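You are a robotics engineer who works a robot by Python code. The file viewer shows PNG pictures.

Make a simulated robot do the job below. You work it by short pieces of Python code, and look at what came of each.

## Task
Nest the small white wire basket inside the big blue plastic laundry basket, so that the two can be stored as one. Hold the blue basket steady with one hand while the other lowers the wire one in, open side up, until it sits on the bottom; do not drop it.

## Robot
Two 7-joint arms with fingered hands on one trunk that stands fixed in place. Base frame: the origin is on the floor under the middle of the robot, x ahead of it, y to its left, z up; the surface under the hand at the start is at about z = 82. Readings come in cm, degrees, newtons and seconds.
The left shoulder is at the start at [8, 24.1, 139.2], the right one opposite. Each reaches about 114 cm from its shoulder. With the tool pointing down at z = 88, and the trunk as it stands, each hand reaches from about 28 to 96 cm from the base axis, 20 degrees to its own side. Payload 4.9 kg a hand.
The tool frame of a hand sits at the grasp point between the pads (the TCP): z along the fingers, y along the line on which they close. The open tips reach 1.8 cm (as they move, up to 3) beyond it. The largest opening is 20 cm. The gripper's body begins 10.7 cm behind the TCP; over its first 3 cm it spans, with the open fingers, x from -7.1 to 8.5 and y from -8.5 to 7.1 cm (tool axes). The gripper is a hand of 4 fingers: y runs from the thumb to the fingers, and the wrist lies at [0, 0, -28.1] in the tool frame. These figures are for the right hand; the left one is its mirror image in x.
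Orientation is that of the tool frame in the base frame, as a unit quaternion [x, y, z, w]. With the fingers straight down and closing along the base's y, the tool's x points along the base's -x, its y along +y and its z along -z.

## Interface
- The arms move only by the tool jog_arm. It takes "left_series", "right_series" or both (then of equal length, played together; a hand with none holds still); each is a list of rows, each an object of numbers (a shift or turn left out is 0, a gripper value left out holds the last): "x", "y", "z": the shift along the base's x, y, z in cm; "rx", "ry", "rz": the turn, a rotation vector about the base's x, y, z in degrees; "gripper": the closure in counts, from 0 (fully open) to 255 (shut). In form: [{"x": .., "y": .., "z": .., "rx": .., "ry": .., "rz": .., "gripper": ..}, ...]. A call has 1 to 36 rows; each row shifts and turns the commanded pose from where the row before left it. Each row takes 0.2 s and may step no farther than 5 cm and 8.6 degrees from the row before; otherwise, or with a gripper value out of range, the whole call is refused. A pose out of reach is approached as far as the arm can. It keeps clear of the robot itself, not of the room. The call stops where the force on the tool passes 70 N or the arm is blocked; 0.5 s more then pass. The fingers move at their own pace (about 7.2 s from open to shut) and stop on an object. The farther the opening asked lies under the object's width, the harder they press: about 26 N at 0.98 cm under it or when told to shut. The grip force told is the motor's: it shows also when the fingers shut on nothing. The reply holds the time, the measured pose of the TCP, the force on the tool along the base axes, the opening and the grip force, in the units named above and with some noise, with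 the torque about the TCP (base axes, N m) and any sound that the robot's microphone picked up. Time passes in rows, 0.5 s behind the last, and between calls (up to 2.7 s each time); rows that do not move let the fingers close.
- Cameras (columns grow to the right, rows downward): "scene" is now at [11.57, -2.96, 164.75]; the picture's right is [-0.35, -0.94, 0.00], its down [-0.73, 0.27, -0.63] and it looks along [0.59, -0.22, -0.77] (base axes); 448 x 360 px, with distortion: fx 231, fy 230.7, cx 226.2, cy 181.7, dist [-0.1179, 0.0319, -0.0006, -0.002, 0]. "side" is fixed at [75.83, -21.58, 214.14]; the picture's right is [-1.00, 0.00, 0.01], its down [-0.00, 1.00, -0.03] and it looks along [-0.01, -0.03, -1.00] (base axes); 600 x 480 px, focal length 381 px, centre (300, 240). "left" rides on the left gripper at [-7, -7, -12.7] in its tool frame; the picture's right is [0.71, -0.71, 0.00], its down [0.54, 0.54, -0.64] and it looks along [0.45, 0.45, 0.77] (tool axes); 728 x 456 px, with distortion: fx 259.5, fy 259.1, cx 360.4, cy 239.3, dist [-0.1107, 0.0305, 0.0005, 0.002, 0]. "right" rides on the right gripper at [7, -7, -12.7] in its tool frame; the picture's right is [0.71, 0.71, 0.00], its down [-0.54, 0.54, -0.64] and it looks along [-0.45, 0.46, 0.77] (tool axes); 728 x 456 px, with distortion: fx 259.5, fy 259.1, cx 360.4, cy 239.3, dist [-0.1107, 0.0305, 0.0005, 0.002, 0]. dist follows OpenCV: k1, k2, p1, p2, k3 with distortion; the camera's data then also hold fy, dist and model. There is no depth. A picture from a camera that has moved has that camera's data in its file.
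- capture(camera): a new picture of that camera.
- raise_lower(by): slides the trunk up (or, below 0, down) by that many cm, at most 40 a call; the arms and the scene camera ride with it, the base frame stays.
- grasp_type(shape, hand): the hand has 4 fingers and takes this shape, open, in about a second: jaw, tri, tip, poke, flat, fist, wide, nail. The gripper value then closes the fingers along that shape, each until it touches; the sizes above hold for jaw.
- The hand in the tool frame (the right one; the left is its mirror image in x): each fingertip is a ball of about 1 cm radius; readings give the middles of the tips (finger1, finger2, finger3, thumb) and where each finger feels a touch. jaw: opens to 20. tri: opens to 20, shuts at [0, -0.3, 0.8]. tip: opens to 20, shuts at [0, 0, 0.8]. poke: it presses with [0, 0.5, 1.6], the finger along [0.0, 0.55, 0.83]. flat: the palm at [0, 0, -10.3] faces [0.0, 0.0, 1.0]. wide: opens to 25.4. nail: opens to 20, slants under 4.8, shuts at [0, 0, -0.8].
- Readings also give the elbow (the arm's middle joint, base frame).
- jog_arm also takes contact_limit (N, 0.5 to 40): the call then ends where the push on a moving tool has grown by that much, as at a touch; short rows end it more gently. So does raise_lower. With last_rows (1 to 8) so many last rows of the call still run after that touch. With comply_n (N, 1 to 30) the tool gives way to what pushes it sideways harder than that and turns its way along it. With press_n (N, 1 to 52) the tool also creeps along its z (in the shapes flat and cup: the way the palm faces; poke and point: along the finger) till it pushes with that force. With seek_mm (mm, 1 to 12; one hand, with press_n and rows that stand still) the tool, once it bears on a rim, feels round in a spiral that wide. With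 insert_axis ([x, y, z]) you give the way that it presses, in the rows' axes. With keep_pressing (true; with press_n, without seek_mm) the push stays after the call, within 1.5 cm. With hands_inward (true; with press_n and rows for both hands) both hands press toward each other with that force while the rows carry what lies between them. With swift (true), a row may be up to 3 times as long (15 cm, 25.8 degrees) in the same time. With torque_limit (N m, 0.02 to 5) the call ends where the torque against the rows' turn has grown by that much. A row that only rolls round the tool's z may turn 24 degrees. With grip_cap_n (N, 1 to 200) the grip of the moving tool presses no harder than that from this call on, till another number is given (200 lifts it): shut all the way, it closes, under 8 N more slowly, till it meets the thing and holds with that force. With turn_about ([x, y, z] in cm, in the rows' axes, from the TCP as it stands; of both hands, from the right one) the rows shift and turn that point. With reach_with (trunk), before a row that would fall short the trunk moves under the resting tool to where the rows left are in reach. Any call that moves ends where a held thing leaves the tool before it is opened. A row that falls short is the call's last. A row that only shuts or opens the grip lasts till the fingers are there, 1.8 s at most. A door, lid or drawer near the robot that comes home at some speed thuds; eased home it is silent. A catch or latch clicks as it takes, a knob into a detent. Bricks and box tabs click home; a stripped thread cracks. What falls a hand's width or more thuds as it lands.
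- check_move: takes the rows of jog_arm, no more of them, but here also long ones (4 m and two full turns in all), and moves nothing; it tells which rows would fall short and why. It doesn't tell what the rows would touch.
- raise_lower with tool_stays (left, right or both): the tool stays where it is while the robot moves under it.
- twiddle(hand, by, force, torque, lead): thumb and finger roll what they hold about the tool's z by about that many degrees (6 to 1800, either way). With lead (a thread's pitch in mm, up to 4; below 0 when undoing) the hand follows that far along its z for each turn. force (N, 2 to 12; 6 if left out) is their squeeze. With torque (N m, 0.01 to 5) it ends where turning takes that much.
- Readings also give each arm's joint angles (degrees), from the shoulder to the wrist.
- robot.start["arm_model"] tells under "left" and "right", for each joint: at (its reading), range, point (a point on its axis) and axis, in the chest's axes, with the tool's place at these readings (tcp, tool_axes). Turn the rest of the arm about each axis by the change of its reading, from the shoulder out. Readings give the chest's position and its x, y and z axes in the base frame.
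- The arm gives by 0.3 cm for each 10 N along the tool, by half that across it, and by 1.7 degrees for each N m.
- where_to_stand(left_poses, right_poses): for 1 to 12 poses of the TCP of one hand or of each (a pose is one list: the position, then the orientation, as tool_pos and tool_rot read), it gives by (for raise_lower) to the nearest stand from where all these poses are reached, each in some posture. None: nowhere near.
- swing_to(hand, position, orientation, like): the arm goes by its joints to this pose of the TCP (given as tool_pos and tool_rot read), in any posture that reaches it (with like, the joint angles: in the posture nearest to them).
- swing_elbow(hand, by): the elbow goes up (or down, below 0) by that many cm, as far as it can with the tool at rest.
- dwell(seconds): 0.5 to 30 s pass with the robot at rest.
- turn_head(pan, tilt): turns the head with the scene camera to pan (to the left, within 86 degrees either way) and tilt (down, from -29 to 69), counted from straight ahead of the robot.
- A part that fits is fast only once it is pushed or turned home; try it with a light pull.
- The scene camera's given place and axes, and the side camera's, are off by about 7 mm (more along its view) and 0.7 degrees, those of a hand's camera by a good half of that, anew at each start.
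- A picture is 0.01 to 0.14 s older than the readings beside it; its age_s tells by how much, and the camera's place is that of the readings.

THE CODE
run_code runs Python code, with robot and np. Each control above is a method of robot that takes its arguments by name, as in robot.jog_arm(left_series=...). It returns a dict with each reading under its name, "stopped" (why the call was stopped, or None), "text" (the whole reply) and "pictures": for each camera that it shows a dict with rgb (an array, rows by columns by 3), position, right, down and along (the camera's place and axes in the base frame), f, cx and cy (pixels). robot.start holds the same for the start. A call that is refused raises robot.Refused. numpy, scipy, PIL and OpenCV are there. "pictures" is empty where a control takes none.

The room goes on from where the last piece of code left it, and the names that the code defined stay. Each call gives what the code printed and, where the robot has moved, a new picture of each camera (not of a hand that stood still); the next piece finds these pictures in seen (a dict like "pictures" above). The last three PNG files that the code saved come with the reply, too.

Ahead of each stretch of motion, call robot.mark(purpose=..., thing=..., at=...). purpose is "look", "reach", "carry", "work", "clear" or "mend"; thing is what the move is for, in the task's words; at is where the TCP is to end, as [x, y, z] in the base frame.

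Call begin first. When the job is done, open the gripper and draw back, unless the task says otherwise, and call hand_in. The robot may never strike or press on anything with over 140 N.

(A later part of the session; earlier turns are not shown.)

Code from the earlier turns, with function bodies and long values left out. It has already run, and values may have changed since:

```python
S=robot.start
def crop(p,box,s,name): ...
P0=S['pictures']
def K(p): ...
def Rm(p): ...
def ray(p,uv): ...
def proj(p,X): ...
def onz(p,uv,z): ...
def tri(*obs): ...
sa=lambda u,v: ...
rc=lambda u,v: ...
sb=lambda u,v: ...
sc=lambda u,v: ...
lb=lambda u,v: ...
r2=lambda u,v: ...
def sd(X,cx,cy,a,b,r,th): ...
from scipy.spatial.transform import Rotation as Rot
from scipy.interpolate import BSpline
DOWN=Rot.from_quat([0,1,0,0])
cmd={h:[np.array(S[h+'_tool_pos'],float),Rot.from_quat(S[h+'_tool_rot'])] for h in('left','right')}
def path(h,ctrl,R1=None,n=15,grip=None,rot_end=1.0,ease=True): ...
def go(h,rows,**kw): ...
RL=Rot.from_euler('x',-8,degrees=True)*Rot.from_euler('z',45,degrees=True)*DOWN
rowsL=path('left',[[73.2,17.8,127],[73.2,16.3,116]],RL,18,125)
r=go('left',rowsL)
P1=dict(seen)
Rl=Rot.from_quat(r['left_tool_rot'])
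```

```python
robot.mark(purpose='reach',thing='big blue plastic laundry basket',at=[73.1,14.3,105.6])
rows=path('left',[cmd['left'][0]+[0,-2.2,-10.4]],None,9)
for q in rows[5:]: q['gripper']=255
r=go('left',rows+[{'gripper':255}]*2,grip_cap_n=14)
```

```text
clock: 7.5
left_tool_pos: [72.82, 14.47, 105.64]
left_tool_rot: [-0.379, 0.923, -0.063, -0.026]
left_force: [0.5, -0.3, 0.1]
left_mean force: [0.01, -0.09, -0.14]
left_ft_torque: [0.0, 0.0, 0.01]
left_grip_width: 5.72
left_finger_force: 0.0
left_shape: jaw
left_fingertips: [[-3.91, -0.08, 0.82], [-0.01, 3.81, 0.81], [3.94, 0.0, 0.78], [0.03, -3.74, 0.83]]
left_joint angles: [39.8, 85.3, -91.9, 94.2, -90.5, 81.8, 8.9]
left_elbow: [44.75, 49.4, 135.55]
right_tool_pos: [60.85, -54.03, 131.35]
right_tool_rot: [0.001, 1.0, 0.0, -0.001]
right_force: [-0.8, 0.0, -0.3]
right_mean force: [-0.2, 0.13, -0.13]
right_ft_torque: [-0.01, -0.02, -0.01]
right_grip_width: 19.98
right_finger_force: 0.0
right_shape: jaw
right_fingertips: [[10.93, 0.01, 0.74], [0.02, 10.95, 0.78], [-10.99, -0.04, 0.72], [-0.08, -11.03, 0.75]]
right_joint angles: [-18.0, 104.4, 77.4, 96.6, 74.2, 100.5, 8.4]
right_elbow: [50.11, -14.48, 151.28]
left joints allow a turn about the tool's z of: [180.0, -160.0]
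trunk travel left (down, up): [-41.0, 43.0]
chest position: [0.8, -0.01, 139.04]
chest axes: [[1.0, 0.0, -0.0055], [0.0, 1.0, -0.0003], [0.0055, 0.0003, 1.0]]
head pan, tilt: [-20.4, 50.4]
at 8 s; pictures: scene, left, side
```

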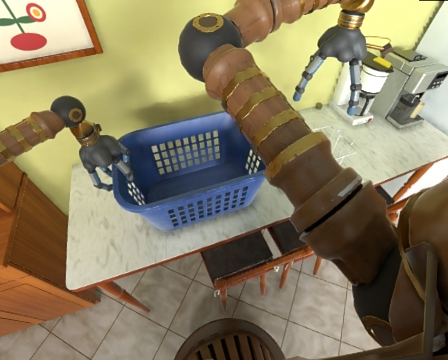

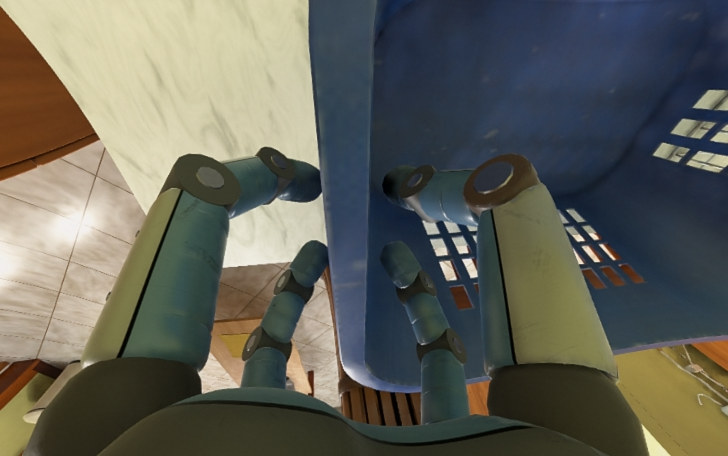

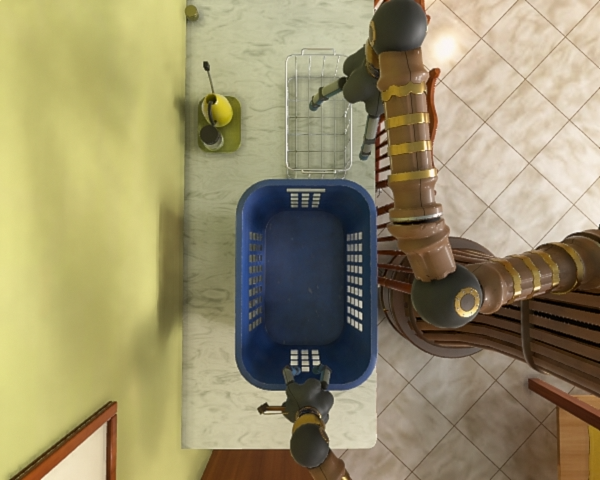

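```python
r=go('left',[{'gripper':255}]*4,grip_cap_n=14)
for a in(90,-90):
    print(a,robot.check_move(right_series=[{'x':8.2,'y':-11,'z':-20,'rz':a},{'z':-15},{'z':32},{'x':4,'y':51.5},{'z':-32}])['text'])
```

```text
clock: 10.6
left_tool_pos: [73.12, 14.51, 105.6]
left_tool_rot: [-0.38, 0.922, -0.064, -0.026]
left_force: [-0.3, -2.3, -0.5]
left_mean force: [-0.31, -0.83, -0.25]
left_ft_torque: [-0.05, 0.0, 0.03]
left_grip_width: 2.25
left_finger_force: 9.8
left_shape: jaw
left_fingertips: [[-1.69, 0.1, 0.83], [-0.19, 1.55, 0.71], [1.88, -0.23, 0.84], [0.0, -2.15, 0.73]]
left_touch: [[-1.23, -0.32, 0.59], [0.32, 1.1, 0.57], [1.29, 0.33, 0.79], [-0.59, -1.64, 0.72]]
left_joint angles: [39.8, 85.3, -91.9, 94.0, -90.4, 81.8, 8.8]
left_elbow: [44.96, 49.55, 135.05]
right_tool_pos: [60.86, -54.05, 131.33]
right_tool_rot: [0.001, 1.0, 0.0, -0.001]
right_force: [0.2, -0.3, 0.1]
right_mean force: [0.04, -0.05, -0.01]
right_ft_torque: [0.0, 0.0, 0.0]
right_grip_width: 19.98
right_finger_force: 0.1
right_shape: jaw
right_fingertips: [[10.93, 0.01, 0.74], [0.02, 10.95, 0.78], [-10.99, -0.04, 0.72], [-0.08, -11.03, 0.75]]
right_joint angles: [-18.0, 104.4, 77.4, 96.6, 74.2, 100.5, 8.3]
right_elbow: [50.11, -14.48, 151.28]
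left joints allow a turn about the tool's z of: [180.0, -160.0]
trunk travel left (down, up): [-41.0, 43.0]
chest position: [0.85, 0.1, 139.11]
chest axes: [[1.0, -0.0001, -0.0058], [0.0001, 1.0, -0.0002], [0.0058, 0.0002, 1.0]]
head pan, tilt: [-20.4, 50.4]
90 every row is in reach
right fingertips at the last pose, as now bent (base frame): [[72.9, -24.4, 95.6], [62.0, -13.5, 95.6], [72.9, -2.6, 95.6], [83.9, -13.5, 95.6]]
-90 every row is in reach
right fingertips at the last pose, as now bent (base frame): [[72.9, -2.6, 95.6], [83.8, -13.5, 95.6], [72.9, -24.4, 95.6], [61.9, -13.5, 95.6]]
at 11 s; pictures: scene, left, side
```

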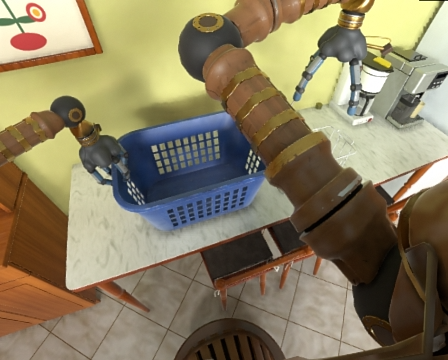

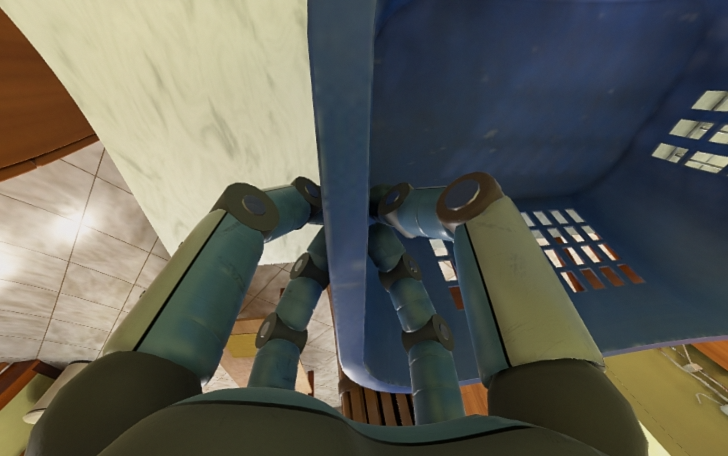

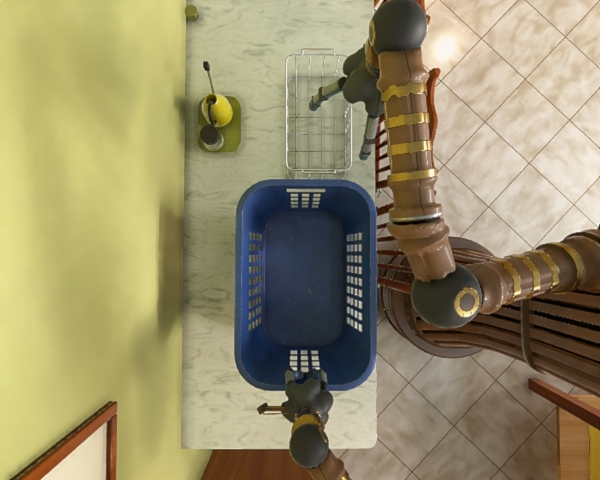

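```python
robot.mark(purpose='reach',thing='small white wire basket',at=[69.0,-64.9,94.5])
g=robot.grasp_type(shape='wide',hand='right'); print(g['right_fingertips'],g['right_grip_width'])
RR=Rot.from_euler('z',90,degrees=True)*DOWN
r=go('right',path('right',[[69,-64.9,122],[69,-64.9,104]],RR,17,0))
```

```text
[[13.64, -0.05, -0.91], [-0.05, 13.71, -0.89], [-13.76, -0.01, -0.91], [0.03, -13.75, -1.21]] 24.98
clock: 15.9
left_tool_pos: [73.11, 14.49, 105.62]
left_tool_rot: [-0.38, 0.922, -0.064, -0.027]
left_force: [0.5, -0.1, -0.7]
left_ft_torque: [-0.08, 0.04, 0.03]
left_grip_width: 2.27
left_finger_force: 9.6
left_shape: jaw
left_fingertips: [[-1.69, 0.1, 0.83], [-0.09, 1.77, 0.75], [1.88, -0.23, 0.84], [-0.02, -2.0, 0.61]]
left_touch: [[-1.31, -0.27, 0.65], [0.39, 1.16, 0.56], [1.23, 0.34, 0.8], [-0.5, -1.5, 0.68]]
left_joint angles: [39.9, 85.3, -91.8, 94.1, -90.3, 81.9, 8.8]
left_elbow: [44.69, 49.23, 135.19]
right_tool_pos: [68.67, -64.92, 104.06]
right_tool_rot: [-0.707, 0.707, 0.0, 0.002]
right_force: [0.6, 1.3, 0.4]
right_ft_torque: [0.0, 0.01, -0.01]
right_grip_width: 25.32
right_finger_force: 0.0
right_shape: wide
right_fingertips: [[13.76, 0.06, -0.87], [-0.04, 13.84, -0.85], [-13.79, 0.03, -0.98], [0.0, -13.67, -1.19]]
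right_joint angles: [-1.9, 90.1, 98.7, 76.3, 88.4, 81.6, -74.3]
right_elbow: [52.72, -26.74, 138.41]
right joints allow a turn about the tool's z of: [240.0, -100.0]
trunk travel left (down, up): [-41.0, 43.0]
chest position: [0.9, -0.17, 139.0]
chest axes: [[1.0, 0.0, -0.006], [0.0, 1.0, 0.0002], [0.006, -0.0002, 1.0]]
head pan, tilt: [-20.4, 50.4]
at 16 s; pictures: scene, right, side
```

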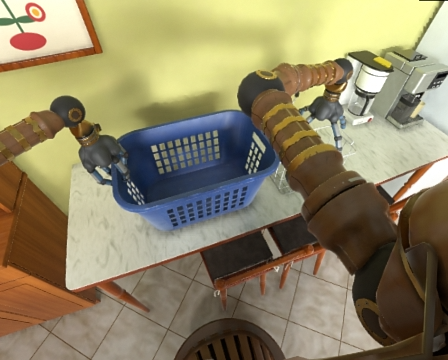

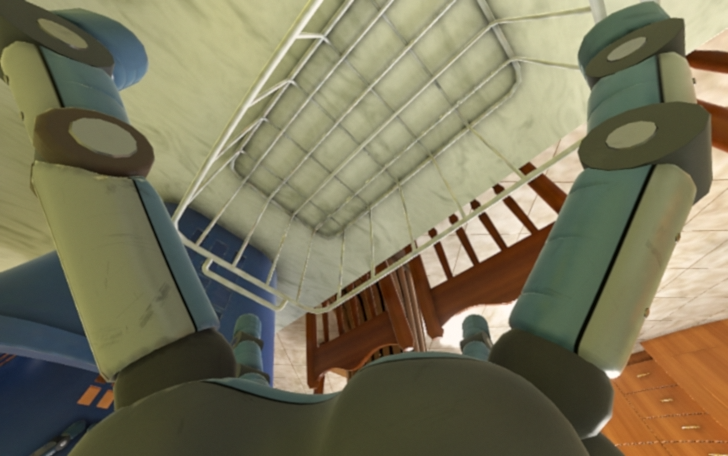

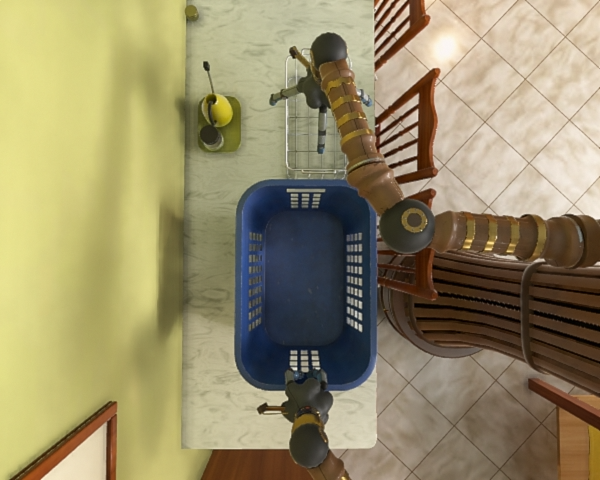

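```python
P2=dict(seen); pr=P2['right']
crop(pr,(150,0,630,330),3,'a.png')
for uv in [(299,35),(249,103),(217,149),(194,187),(526,178),(477,214),(415,251),(373,277),(340,298),(598,10),(197,243),(235,264),(268,285)]: print(uv,onz(pr,uv,97))
for uv in [(325,38),(294,84),(264,120),(469,128),(431,157),(399,184),(370,209),(344,231),(518,61),(492,22)]: print(uv,onz(pr,uv,82.6))
for a,b in [((525,493),(299,35)),((637,583),(249,103)),((738,664),(217,149)),((797,92),(477,214)),((920,215),(415,251)),((1025,330),(373,277))]:
    print(tri((P0['right'],rc(*a)),(pr,b)))
crop(P2['scene'],(230,60,380,210),6,'b.png')
```

```text
(299, 35) [ 78.78 -69.23  97.  ]
(249, 103) [ 78.92 -63.47  97.  ]
(217, 149) [ 79.06 -58.62  97.  ]
(194, 187) [ 79.06 -53.84  97.  ]
(526, 178) [ 58.97 -75.14  97.  ]
(477, 214) [ 58.64 -70.06  97.  ]
(415, 251) [ 59.04 -63.    97.  ]
(373, 277) [ 59.2  -57.14  97.  ]
(340, 298) [ 59.25 -51.55  97.  ]
(598, 10) [ 66.87 -83.13  97.  ]
(197, 243) [ 76.1 -47.4  97. ]
(235, 264) [ 71.58 -47.54  97.  ]
(268, 285) [ 66.96 -47.15  97.  ]
(325, 38) [ 78.66 -69.03  82.6 ]
(294, 84) [ 78.29 -62.96  82.6 ]
(264, 120) [ 78.58 -56.91  82.6 ]
(469, 128) [ 59.12 -74.92  82.6 ]
(431, 157) [ 59.33 -68.93  82.6 ]
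(399, 184) [ 59.22 -63.07  82.6 ]
(370, 209) [ 59.06 -57.01  82.6 ]
(344, 231) [ 58.96 -50.88  82.6 ]
(518, 61) [ 61.87 -83.25  82.6 ]
(492, 22) [ 67.21 -82.82  82.6 ]
(array([ 79. , -69. ,  96.5]), [0.26, 0.26])
(array([ 79.3, -62.9,  96. ]), [0.26, 0.26])
(array([ 79.7, -56.9,  94.9]), [0.41, 0.41])
(array([ 58.9, -69.4,  97. ]), [0.72, 0.72])
(array([ 58.9, -62.9,  96.8]), [0.04, 0.04])
(array([ 59. , -57.1,  96.8]), [0.05, 0.05])
at 16 s; pictures: a.png, b.png
```

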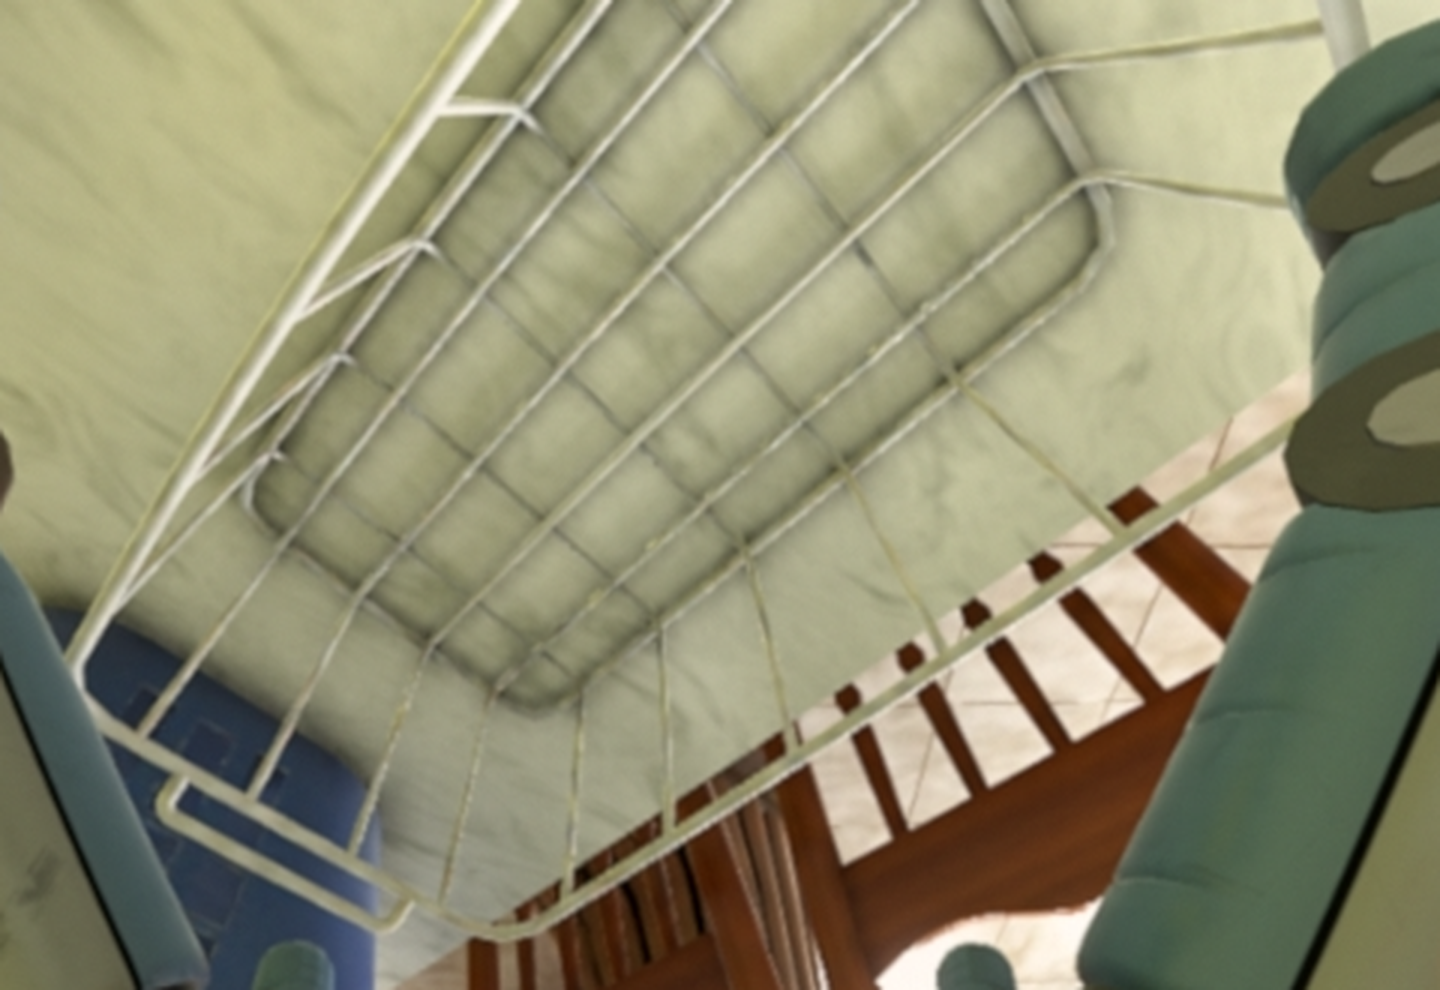

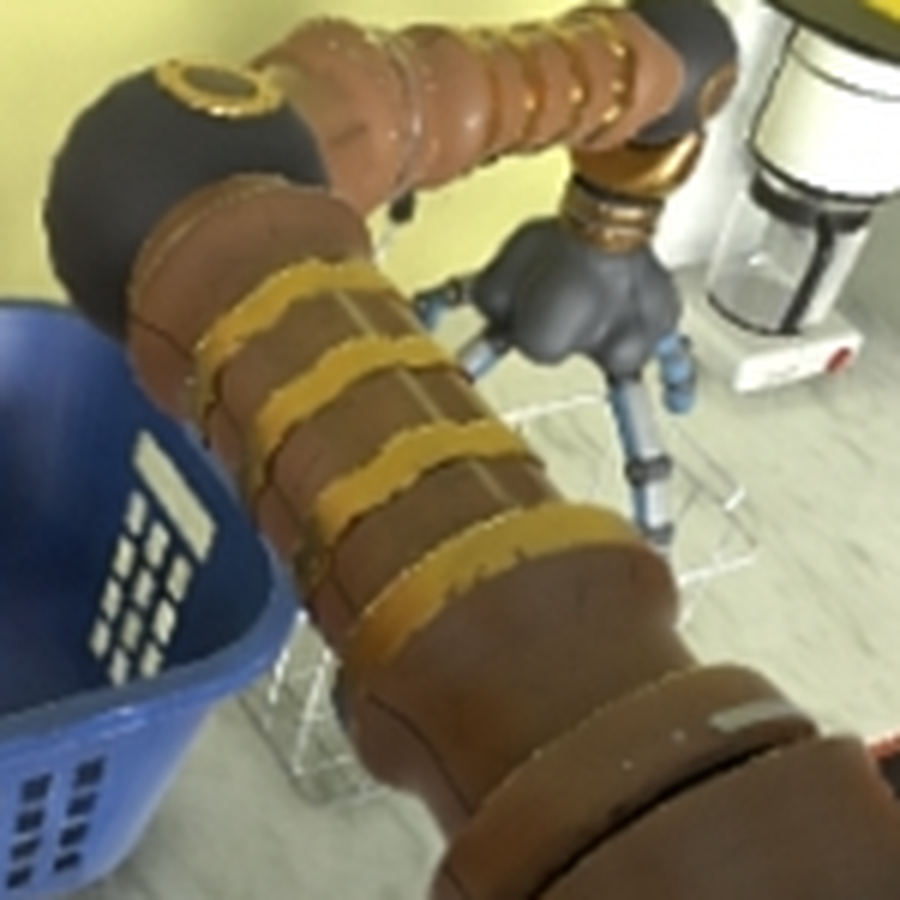

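```python
robot.mark(purpose='reach',thing='small white wire basket',at=[68.9,-64.9,95.5])
rows=path('right',[[69.15,-64.9,95.45]],None,8)
for q in rows[6:]: q['gripper']=255
r=go('right',rows+[{'gripper':255}]*7,grip_cap_n=16)
```

```text
clock: 19.4
left_tool_pos: [73.11, 14.49, 105.61]
left_tool_rot: [-0.38, 0.922, -0.064, -0.027]
left_force: [0.5, 0.4, -0.1]
left_mean force: [-0.1, 0.07, 0.09]
left_ft_torque: [-0.09, 0.05, 0.0]
left_grip_width: 2.28
left_finger_force: 10.1
left_shape: jaw
left_fingertips: [[-1.69, 0.1, 0.83], [-0.09, 1.77, 0.75], [1.88, -0.23, 0.84], [-0.02, -2.0, 0.61]]
left_touch: [[-1.22, -0.33, 0.6], [0.37, 1.17, 0.64], [1.36, 0.32, 0.79], [-0.41, -1.52, 0.7]]
left_joint angles: [39.9, 85.3, -91.8, 94.1, -90.3, 81.9, 8.8]
left_elbow: [44.69, 49.23, 135.19]
right_tool_pos: [69.04, -64.83, 95.54]
right_tool_rot: [-0.706, 0.708, 0.0, 0.002]
right_force: [-0.9, 0.0, -1.0]
right_mean force: [-0.15, -0.02, 0.41]
right_ft_torque: [-0.01, 0.03, 0.02]
right_grip_width: 20.53
right_finger_force: 0.1
right_shape: wide
right_fingertips: [[10.71, 0.02, 0.8], [-0.01, 11.77, 0.25], [-10.75, 0.0, 0.78], [0.02, -11.56, 0.43]]
right_joint angles: [-0.4, 84.5, 102.5, 72.6, 92.2, 76.4, -73.0]
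right_elbow: [52.81, -27.53, 133.85]
right joints allow a turn about the tool's z of: [240.0, -100.0]
trunk travel left (down, up): [-41.0, 43.0]
chest position: [0.91, -0.18, 139.0]
chest axes: [[1.0, 0.0001, -0.006], [-0.0001, 1.0, 0.0003], [0.006, -0.0003, 1.0]]
head pan, tilt: [-20.4, 50.4]
at 19 s; pictures: scene, right, side
```

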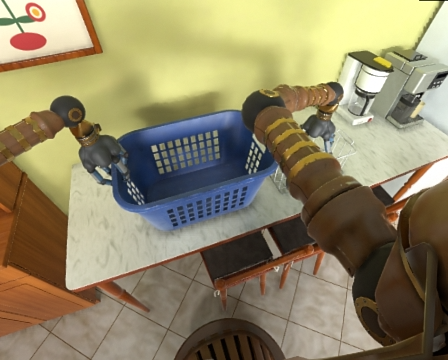

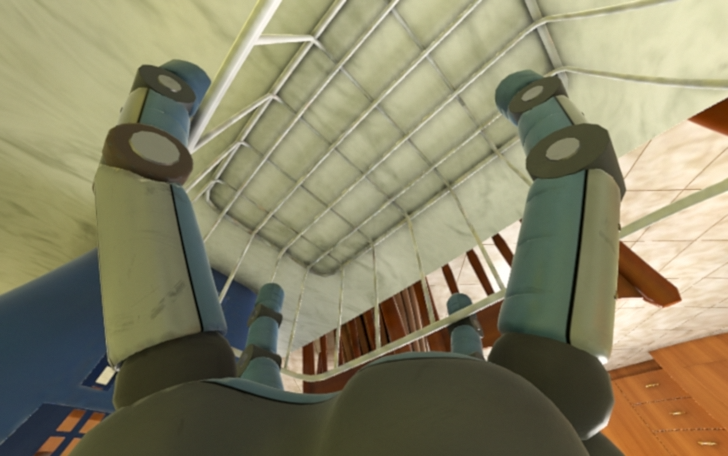

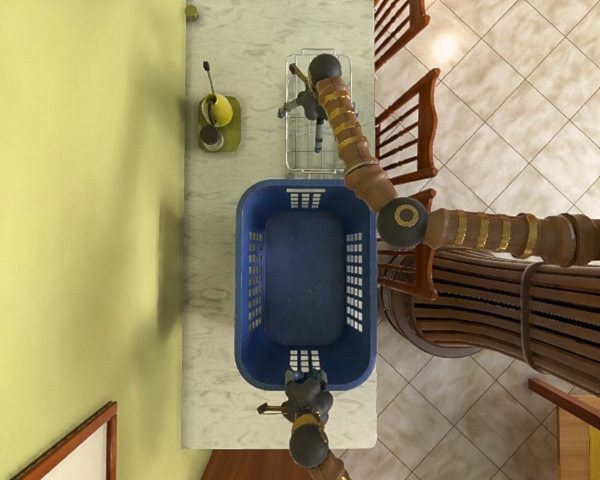

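```python
r=go('right',[{'gripper':255}]*3,grip_cap_n=16)
```

```text
clock: 20.5
left_tool_pos: [73.12, 14.49, 105.62]
left_tool_rot: [-0.38, 0.922, -0.064, -0.027]
left_force: [-0.8, 0.5, -0.9]
left_mean force: [-0.28, 0.07, 0.28]
left_ft_torque: [-0.07, 0.03, 0.02]
left_grip_width: 2.28
left_finger_force: 9.4
left_shape: jaw
left_fingertips: [[-1.69, 0.1, 0.83], [-0.09, 1.77, 0.75], [1.88, -0.23, 0.84], [-0.02, -2.0, 0.61]]
left_touch: [[-1.29, -0.23, 0.67], [0.33, 1.2, 0.64], [1.33, 0.33, 0.8], [-0.48, -1.41, 0.64]]
left_joint angles: [39.9, 85.3, -91.8, 94.1, -90.3, 81.9, 8.8]
left_elbow: [44.69, 49.23, 135.19]
right_tool_pos: [69.05, -64.84, 95.54]
right_tool_rot: [-0.706, 0.708, 0.001, 0.001]
right_force: [1.2, -0.3, 0.6]
right_mean force: [0.22, -0.14, 0.16]
right_ft_torque: [-0.03, 0.02, -0.01]
right_grip_width: 18.67
right_finger_force: 0.0
right_shape: wide
right_fingertips: [[9.0, -0.02, 0.8], [-0.01, 11.77, 0.25], [-8.99, -0.03, 0.84], [-0.02, -11.75, 0.44]]
right_touch: [-, -, -, [0.07, -10.3, -2.1]]
right_joint angles: [-0.4, 84.5, 102.5, 72.5, 92.1, 76.4, -73.0]
right_elbow: [52.81, -27.53, 133.85]
right joints allow a turn about the tool's z of: [240.0, -100.0]
trunk travel left (down, up): [-41.0, 43.0]
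chest position: [0.91, -0.18, 139.0]
chest axes: [[1.0, 0.0, -0.006], [0.0, 1.0, 0.0003], [0.006, -0.0003, 1.0]]
head pan, tilt: [-20.4, 50.4]
at 20 s; pictures: scene, right, side
```

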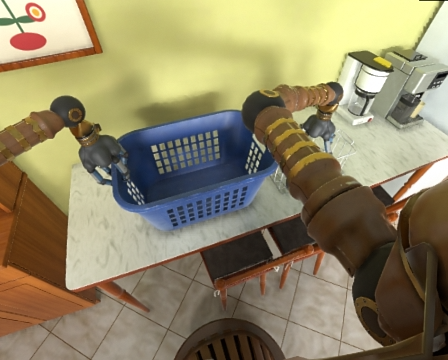

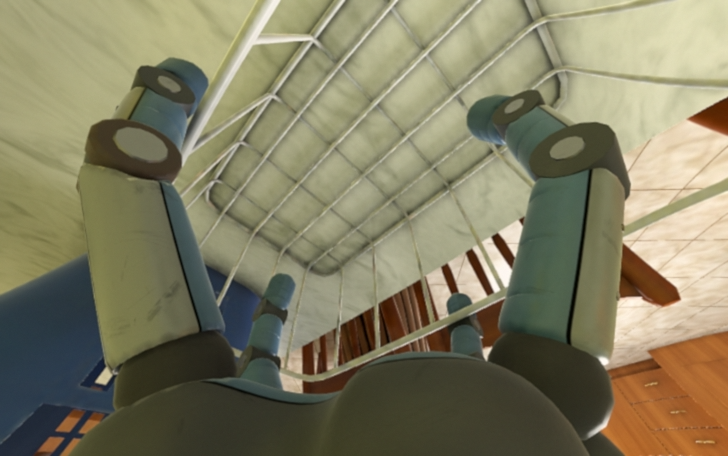

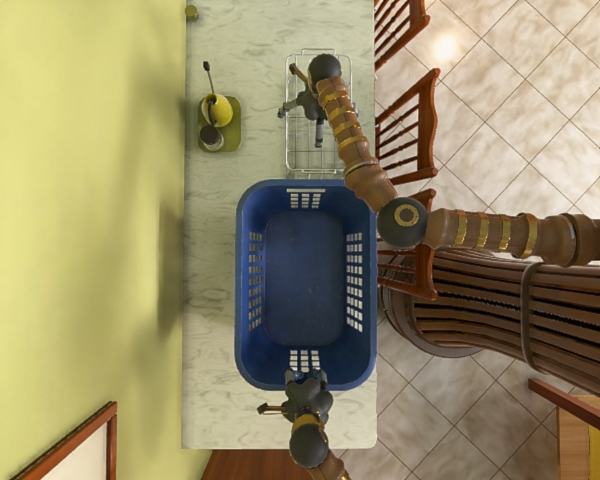

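```python
def show(r,h='right'):
    print({k:v for k,v in r.items() if k.startswith(h) or k in('clock','stopped')})
for i in range(4):
    r=robot.jog_arm(right_series=[{'gripper':255}]*3,grip_cap_n=16); show(r)
    if r['right_finger_force']>5: break
```

```text
{'stopped': None, 'clock': 21.6, 'right_tool_pos': [69.06, -64.84, 95.53], 'right_tool_rot': [-0.706, 0.708, 0.001, 0.001], 'right_force': [0.8, 0.6, 0.2], 'right_mean force': [1.24, -0.07, 0.05], 'right_ft_torque': [-0.03, 0.05, 0.01], 'right_grip_width': 17.18, 'right_finger_force': 0.1, 'right_shape': 'wide', 'right_fingertips': [[7.34, -0.01, 0.8], [0.04, 11.96, 0.31], [-7.48, 0.02, 0.9], [0.08, -11.77, 0.33]], 'right_touch': [None, [0.03, 10.41, -2.1], None, [-0.01, -10.26, -2.08]], 'right_joint angles': [-0.4, 84.5, 102.5, 72.5, 92.1, 76.4, -72.9], 'right_elbow': [52.81, -27.53, 133.85], "right joints allow a turn about the tool's z of": [240.0, -100.0]}
{'stopped': None, 'clock': 22.7, 'right_tool_pos': [69.06, -64.84, 95.53], 'right_tool_rot': [-0.706, 0.708, 0.001, 0.001], 'right_force': [0.7, -0.5, -0.3], 'right_mean force': [0.98, 0.01, 0.12], 'right_ft_torque': [0.0, 0.06, 0.01], 'right_grip_width': 15.83, 'right_finger_force': 0.1, 'right_shape': 'wide', 'right_fingertips': [[5.94, -0.03, 0.8], [0.01, 11.96, 0.18], [-5.89, -0.03, 0.85], [-0.01, -11.81, 0.36]], 'right_touch': [None, [-0.02, 10.49, -2.12], None, [0.0, -10.08, -2.06]], 'right_joint angles': [-0.4, 84.5, 102.5, 72.5, 92.1, 76.4, -72.9], 'right_elbow': [52.81, -27.53, 133.85], "right joints allow a turn about the tool's z of": [240.0, -100.0]}
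{'stopped': None, 'clock': 23.8, 'right_tool_pos': [69.06, -64.84, 95.53], 'right_tool_rot': [-0.706, 0.708, 0.001, 0.001], 'right_force': [1.7, 0.4, 0.9], 'right_mean force': [0.74, -0.01, 0.07], 'right_ft_torque': [0.01, 0.04, -0.01], 'right_grip_width': 14.48, 'right_finger_force': 0.2, 'right_shape': 'wide', 'right_fingertips': [[4.29, 0.06, 0.85], [-0.03, 12.13, 0.11], [-4.31, 0.0, 0.75], [-0.01, -11.81, 0.36]], 'right_touch': [None, [0.01, 10.66, -2.16], None, [0.01, -9.9, -2.06]], 'right_joint angles': [-0.4, 84.5, 102.5, 72.5, 92.1, 76.4, -72.9], 'right_elbow': [52.81, -27.53, 133.85], "right joints allow a turn about the tool's z of": [240.0, -100.0]}
{'stopped': None, 'clock': 24.9, 'right_tool_pos': [69.06, -64.84, 95.53], 'right_tool_rot': [-0.706, 0.708, 0.001, 0.001], 'right_force': [1.0, 0.4, -0.9], 'right_mean force': [0.97, -0.23, 0.05], 'right_ft_torque': [-0.01, -0.01, -0.05], 'right_grip_width': 13.4, 'right_finger_force': 0.1, 'right_shape': 'wide', 'right_fingertips': [[2.76, 0.04, 0.81], [-0.03, 12.13, 0.11], [-2.8, -0.09, 0.78], [-0.01, -11.81, 0.36]], 'right_touch': [None, [0.05, 10.77, -2.15], None, [0.01, -9.9, -2.1]], 'right_joint angles': [-0.4, 84.5, 102.5, 72.5, 92.1, 76.4, -72.9], 'right_elbow': [52.81, -27.53, 133.85], "right joints allow a turn about the tool's z of": [240.0, -100.0]}
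at 25 s; pictures: scene, right, side
```

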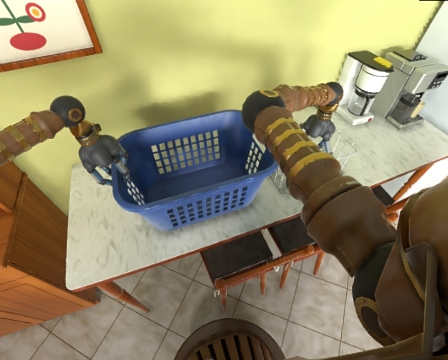

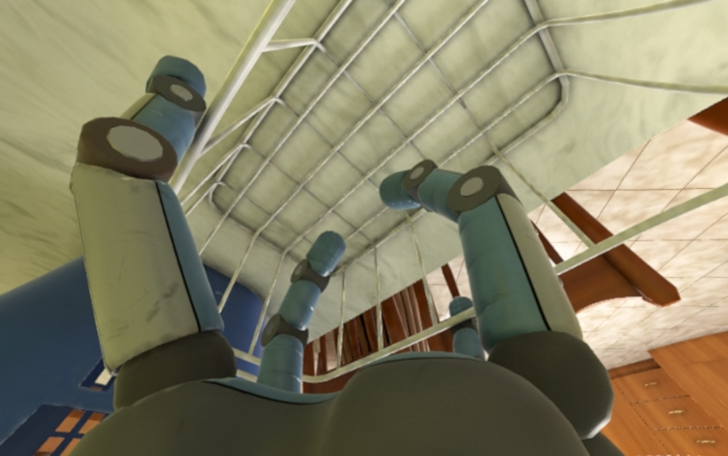

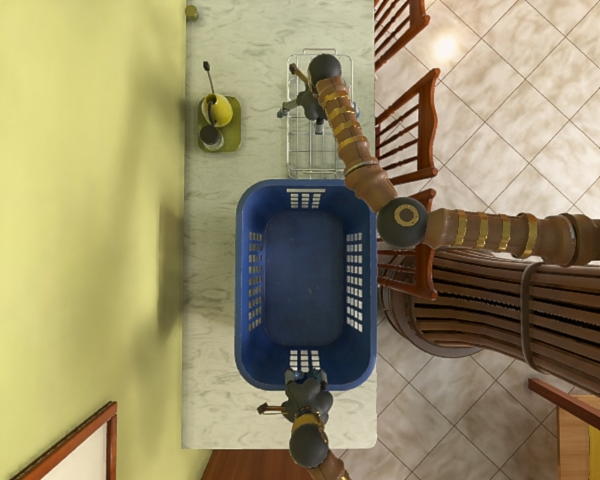

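```python
r=robot.jog_arm(right_series=[{'gripper':255}]*9,grip_cap_n=16); show(r)
```

```text
{'stopped': None, 'clock': 27.6, 'right_tool_pos': [69.06, -64.86, 95.53], 'right_tool_rot': [-0.707, 0.707, 0.001, 0.003], 'right_force': [-0.1, -0.6, -1.3], 'right_mean force': [0.57, -0.09, -0.01], 'right_ft_torque': [0.05, -0.07, 0.0], 'right_grip_width': 11.41, 'right_finger_force': 16.0, 'right_shape': 'wide', 'right_fingertips': [[0.77, 0.05, 0.67], [-0.04, 12.47, -0.18], [-0.7, 0.01, 0.63], [-0.03, -10.26, 0.62]], 'right_touch': [None, [0.0, 11.41, -2.13], None, [0.06, -9.11, -2.07]], 'right_joint angles': [-0.5, 84.5, 102.5, 72.7, 92.2, 76.4, -73.1], 'right_elbow': [52.81, -27.53, 133.85], "right joints allow a turn about the tool's z of": [240.0, -100.0]}
at 28 s; pictures: scene, right, side
```

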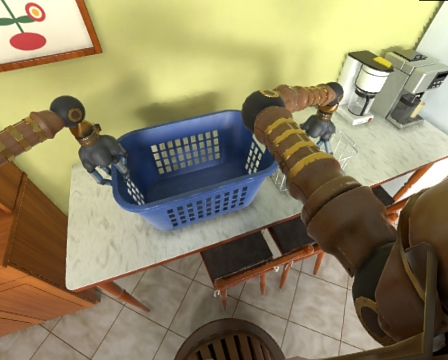

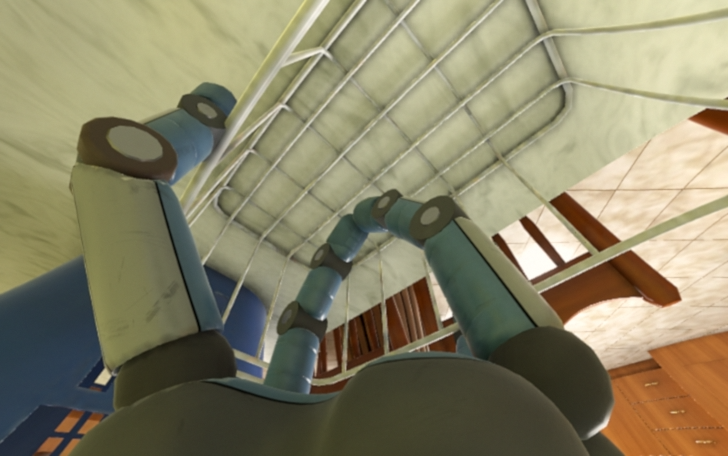

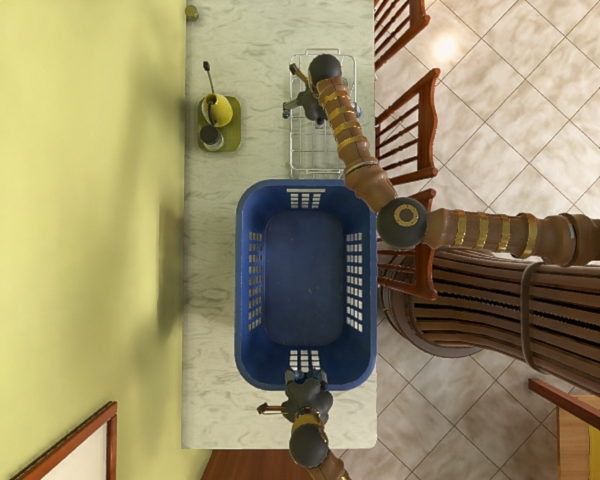

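```python
P3=dict(seen)
robot.mark(purpose='carry',thing='small white wire basket',at=[74.4,-13.3,96])
r=go('right',path('right',[cmd['right'][0]+[0,0,3]],None,5))
```

```text
clock: 29.7
left_tool_pos: [73.13, 14.48, 105.62]
left_tool_rot: [-0.38, 0.922, -0.064, -0.027]
left_force: [-0.4, 1.1, 0.5]
left_ft_torque: [-0.06, 0.0, 0.06]
left_grip_width: 2.28
left_finger_force: 9.6
left_shape: jaw
left_fingertips: [[-1.69, 0.1, 0.83], [-0.09, 1.77, 0.75], [1.88, -0.23, 0.84], [-0.02, -2.0, 0.61]]
left_touch: [[-1.28, -0.22, 0.69], [0.4, 1.13, 0.51], [1.32, 0.27, 0.76], [-0.55, -1.5, 0.73]]
left_joint angles: [39.9, 85.4, -91.8, 94.1, -90.3, 81.9, 8.8]
left_elbow: [44.86, 49.47, 135.44]
right_tool_pos: [68.88, -64.96, 98.57]
right_tool_rot: [-0.707, 0.707, 0.002, 0.001]
right_force: [-0.1, -0.3, -5.2]
right_ft_torque: [-0.01, -0.04, -0.01]
right_grip_width: 11.38
right_finger_force: 15.4
right_shape: wide
right_fingertips: [[0.77, 0.05, 0.67], [0.06, 12.22, -0.01], [-0.7, 0.01, 0.63], [0.05, -10.25, 0.54]]
right_touch: [-, [-0.01, 11.44, -2.13], -, [0.0, -9.21, -2.19]]
right_joint angles: [-0.8, 86.5, 101.3, 73.9, 90.6, 78.4, -73.4]
right_elbow: [52.67, -27.52, 135.68]
right joints allow a turn about the tool's z of: [240.0, -100.0]
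trunk travel left (down, up): [-41.0, 43.0]
chest position: [0.95, -0.22, 139.0]
chest axes: [[1.0, 0.0, -0.0064], [0.0, 1.0, 0.0006], [0.0064, -0.0006, 1.0]]
head pan, tilt: [-20.4, 50.4]
at 30 s; pictures: scene, right, side
```

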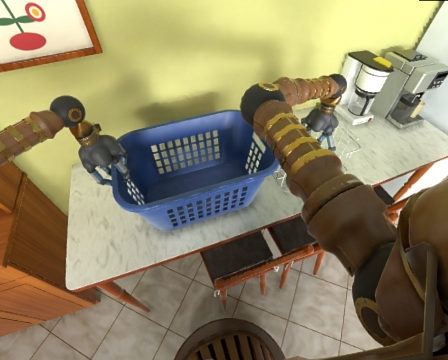

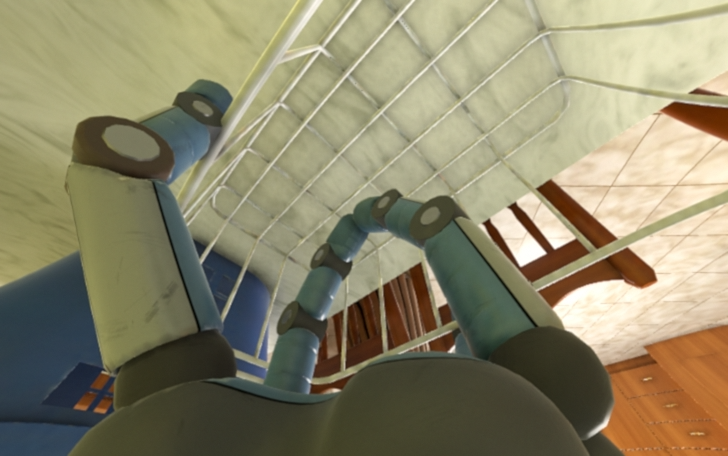

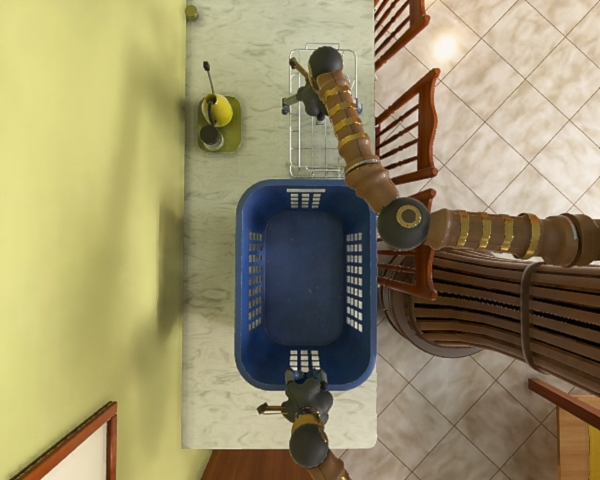

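```python
rows=path('right',[[69.15,-65.2,117],[69.15,-65.2,129.5],[72,-40,129.5],[74.5,-12.8,129.5],[74.5,-12.8,124.5]],None,36)
c=robot.check_move(right_series=rows); print(c['text'])
if 'every row is in reach' in c['text']:
    robot.mark(purpose='carry',thing='small white wire basket',at=[74.5,-12.8,96])
    r=go('right',rows)
```

```text
every row is in reach
right fingertips at the last pose, as now bent (base frame): [[74.3, -13.5, 124.0], [62.0, -12.8, 124.6], [74.3, -12.1, 124.0], [84.6, -12.8, 124.1]]
clock: 37.8
left_tool_pos: [73.03, 14.56, 105.66]
left_tool_rot: [-0.381, 0.922, -0.065, -0.027]
left_force: [-0.5, -0.4, 0.6]
left_ft_torque: [-0.04, 0.01, 0.04]
left_grip_width: 2.28
left_finger_force: 10.0
left_shape: jaw
left_fingertips: [[-1.69, 0.1, 0.83], [-0.09, 1.77, 0.75], [1.88, -0.23, 0.84], [-0.02, -2.0, 0.61]]
left_touch: [[-1.29, -0.28, 0.56], [0.36, 1.2, 0.63], [1.31, 0.35, 0.73], [-0.52, -1.5, 0.72]]
left_joint angles: [39.8, 85.3, -91.9, 94.1, -90.4, 81.8, 9.0]
left_elbow: [44.83, 49.09, 135.21]
right_tool_pos: [74.42, -12.74, 124.59]
right_tool_rot: [-0.707, 0.707, 0.002, 0.001]
right_force: [0.3, -0.2, -4.5]
right_ft_torque: [0.07, -0.05, 0.01]
right_grip_width: 11.38
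right_finger_force: 15.7
right_shape: wide
right_fingertips: [[0.77, 0.05, 0.67], [0.06, 12.22, -0.01], [-0.7, 0.01, 0.63], [0.05, -10.25, 0.54]]
right_touch: [-, [-0.04, 11.42, -2.14], -, [-0.04, -9.23, -2.18]]
right_joint angles: [-52.0, 99.9, 83.1, 87.4, 80.8, 97.2, -36.5]
right_elbow: [38.3, 7.98, 147.44]
right joints allow a turn about the tool's z of: [200.0, -140.0]
trunk travel left (down, up): [-41.0, 43.0]
chest position: [0.99, 0.16, 139.11]
chest axes: [[1.0, 0.0, -0.0061], [0.0, 1.0, -0.0017], [0.0061, 0.0017, 1.0]]
head pan, tilt: [-20.4, 50.4]
at 38 s; pictures: scene, right, side
```

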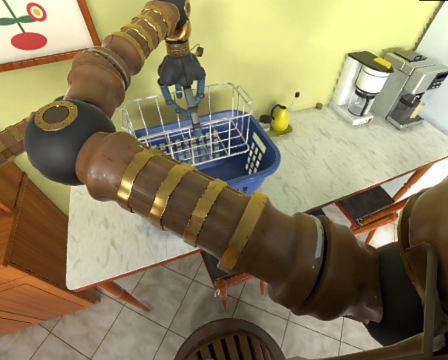

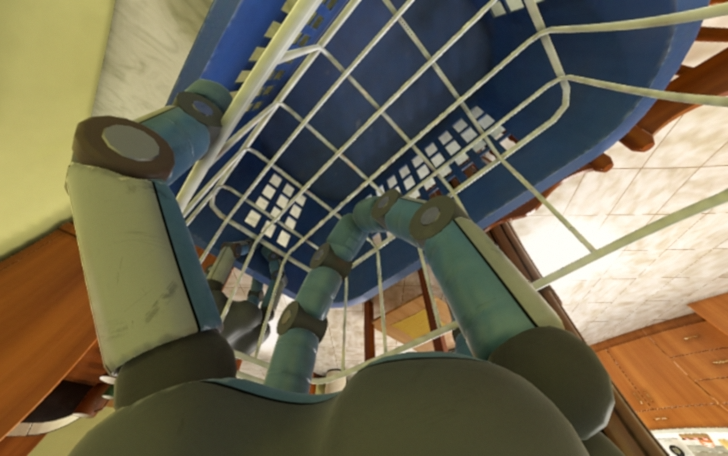

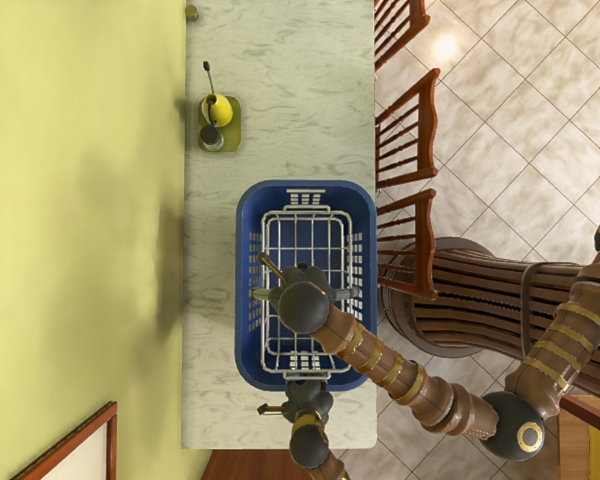

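```python
robot.mark(purpose='carry',thing='small white wire basket',at=[73.8,-12.8,95.8])
rows=path('right',[[73.95,-12.8,97.6]],None,18)
c=robot.check_move(right_series=rows+[{'z':-3}]); print(c['text'])
if 'every row is in reach' in c['text']:
    r=go('right',rows)
    if not r['stopped'] and r['right_force'][2]<-2.5:
        r=go('right',[{'z':-0.15}]*15,contact_limit=3.5)
```

```text
every row is in reach
right fingertips at the last pose, as now bent (base frame): [[73.8, -13.5, 94.1], [61.5, -12.8, 94.7], [73.8, -12.1, 94.1], [84.1, -12.8, 94.2]]
clock: 41.9
left_tool_pos: [73.03, 14.57, 105.67]
left_tool_rot: [-0.381, 0.922, -0.065, -0.027]
left_force: [0.2, 0.1, -0.8]
left_ft_torque: [-0.05, 0.03, 0.02]
left_grip_width: 2.28
left_finger_force: 9.6
left_shape: jaw
left_fingertips: [[-1.69, 0.1, 0.83], [-0.09, 1.77, 0.75], [1.88, -0.23, 0.84], [-0.02, -2.0, 0.61]]
left_touch: [[-1.3, -0.34, 0.59], [0.45, 1.19, 0.54], [1.3, 0.26, 0.78], [-0.48, -1.49, 0.68]]
left_joint angles: [39.8, 85.4, -91.9, 94.1, -90.4, 81.9, 9.0]
left_elbow: [44.83, 49.09, 135.21]
right_tool_pos: [73.88, -12.83, 97.82]
right_tool_rot: [0.707, -0.707, -0.002, 0.0]
right_force: [0.3, -0.3, -5.4]
right_ft_torque: [0.01, -0.06, -0.04]
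right_grip_width: 11.38
right_finger_force: 15.9
right_shape: wide
right_fingertips: [[0.77, 0.05, 0.67], [0.06, 12.22, -0.01], [-0.7, 0.01, 0.63], [0.05, -10.25, 0.54]]
right_touch: [-, [0.04, 11.38, -2.15], -, [0.11, -9.25, -2.15]]
right_joint angles: [-52.4, 82.8, 98.5, 88.8, 97.4, 81.4, -37.5]
right_elbow: [38.32, 8.73, 132.71]
right joints allow a turn about the tool's z of: [210.0, -150.0]
trunk travel left (down, up): [-41.0, 43.0]
chest position: [0.99, 0.17, 139.1]
chest axes: [[1.0, 0.0, -0.0061], [0.0, 1.0, -0.0018], [0.0061, 0.0018, 1.0]]
head pan, tilt: [-20.4, 50.4]
clock: 45.3
left_tool_pos: [72.98, 14.59, 105.56]
left_tool_rot: [-0.381, 0.922, -0.065, -0.027]
left_force: [0.0, 1.7, 0.8]
left_ft_torque: [-0.02, 0.04, 0.0]
left_grip_width: 2.28
left_finger_force: 9.9
left_shape: jaw
left_fingertips: [[-1.69, 0.1, 0.83], [-0.09, 1.77, 0.75], [1.88, -0.23, 0.84], [-0.02, -2.0, 0.61]]
left_touch: [[-1.25, -0.34, 0.62], [0.34, 1.18, 0.61], [1.25, 0.26, 0.89], [-0.49, -1.5, 0.72]]
left_joint angles: [39.8, 85.3, -92.0, 94.1, -90.5, 81.8, 8.9]
left_elbow: [44.92, 49.35, 135.24]
right_tool_pos: [73.7, -12.84, 95.94]
right_tool_rot: [0.707, -0.707, -0.002, 0.001]
right_force: [-0.9, -0.7, -3.8]
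right_ft_torque: [0.01, 0.09, -0.02]
right_grip_width: 11.38
right_finger_force: 15.6
right_shape: wide
right_fingertips: [[0.77, 0.05, 0.67], [0.06, 12.22, -0.01], [-0.7, 0.01, 0.63], [0.05, -10.25, 0.54]]
right_touch: [-, [0.02, 11.38, -2.13], -, [0.01, -9.2, -2.18]]
right_joint angles: [-52.1, 81.7, 99.5, 88.0, 98.3, 80.4, -37.3]
right_elbow: [38.5, 8.21, 131.9]
right joints allow a turn about the tool's z of: [210.0, -140.0]
trunk travel left (down, up): [-40.9, 43.1]
chest position: [0.95, 0.19, 139.1]
chest axes: [[1.0, 0.0001, -0.0059], [-0.0001, 1.0, -0.002], [0.0059, 0.002, 1.0]]
head pan, tilt: [-20.4, 50.4]
stopped in row 15 (right hand): the force on the tool changed by as much as was asked; the commanded pose now lies on the row's line, as far along as the tool got
at 45 s; pictures: scene, right, side
```

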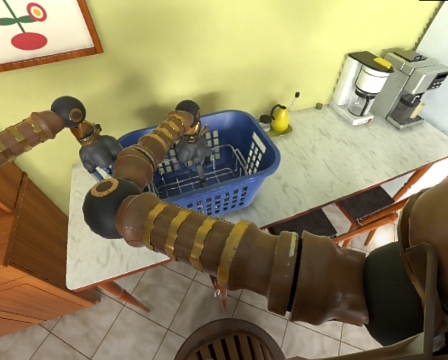

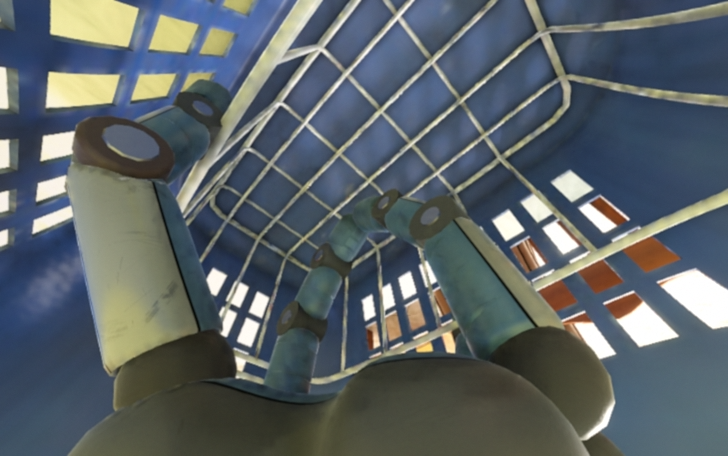

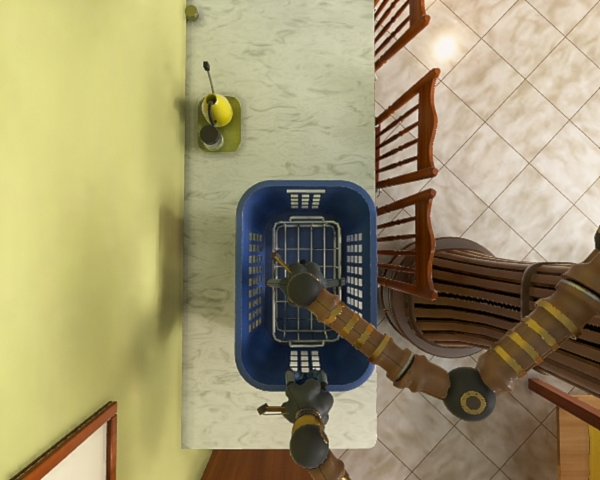

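```python
r=robot.jog_arm(right_series=[{'z':-0.08}]*3+[{}]*3); show(r); show(r,'left')
```

```text
{'stopped': None, 'clock': 47.0, 'right_tool_pos': [73.78, -12.87, 95.9], 'right_tool_rot': [-0.707, 0.708, 0.002, -0.003], 'right_force': [0.6, 0.0, 1.7], 'right_mean force': [0.5, 0.56, 2.09], 'right_ft_torque': [0.03, 0.14, 0.01], 'right_grip_width': 11.38, 'right_finger_force': 16.0, 'right_shape': 'wide', 'right_fingertips': [[0.77, 0.05, 0.67], [0.06, 12.22, -0.01], [-0.7, 0.01, 0.63], [0.05, -10.25, 0.54]], 'right_touch': [None, [0.08, 11.42, -2.1], None, [-0.05, -9.19, -2.22]], 'right_joint angles': [-52.0, 81.6, 99.5, 87.7, 98.2, 80.4, -37.2], 'right_elbow': [38.44, 8.36, 131.79], "right joints allow a turn about the tool's z of": [200.0, -140.0]}
{'stopped': None, 'clock': 47.0, 'left_tool_pos': [72.97, 14.58, 105.53], 'left_tool_rot': [-0.381, 0.922, -0.065, -0.027], 'left_force': [1.3, 1.1, -0.4], 'left_mean force': [1.37, 1.48, -0.12], 'left_ft_torque': [-0.05, 0.06, 0.02], 'left_grip_width': 2.35, 'left_finger_force': 13.7, 'left_shape': 'jaw', 'left_fingertips': [[-1.69, 0.09, 0.76], [-0.09, 1.77, 0.75], [1.83, -0.14, 0.76], [0.06, -2.01, 0.62]], 'left_touch': [[-1.32, -0.27, 0.63], [0.27, 1.21, 0.43], [1.28, 0.32, 0.72], [-0.49, -1.47, 0.69]], 'left_joint angles': [39.7, 85.3, -92.0, 94.0, -90.5, 81.8, 9.0], 'left_elbow': [44.92, 49.35, 135.24]}
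at 47 s; pictures: scene, side
```

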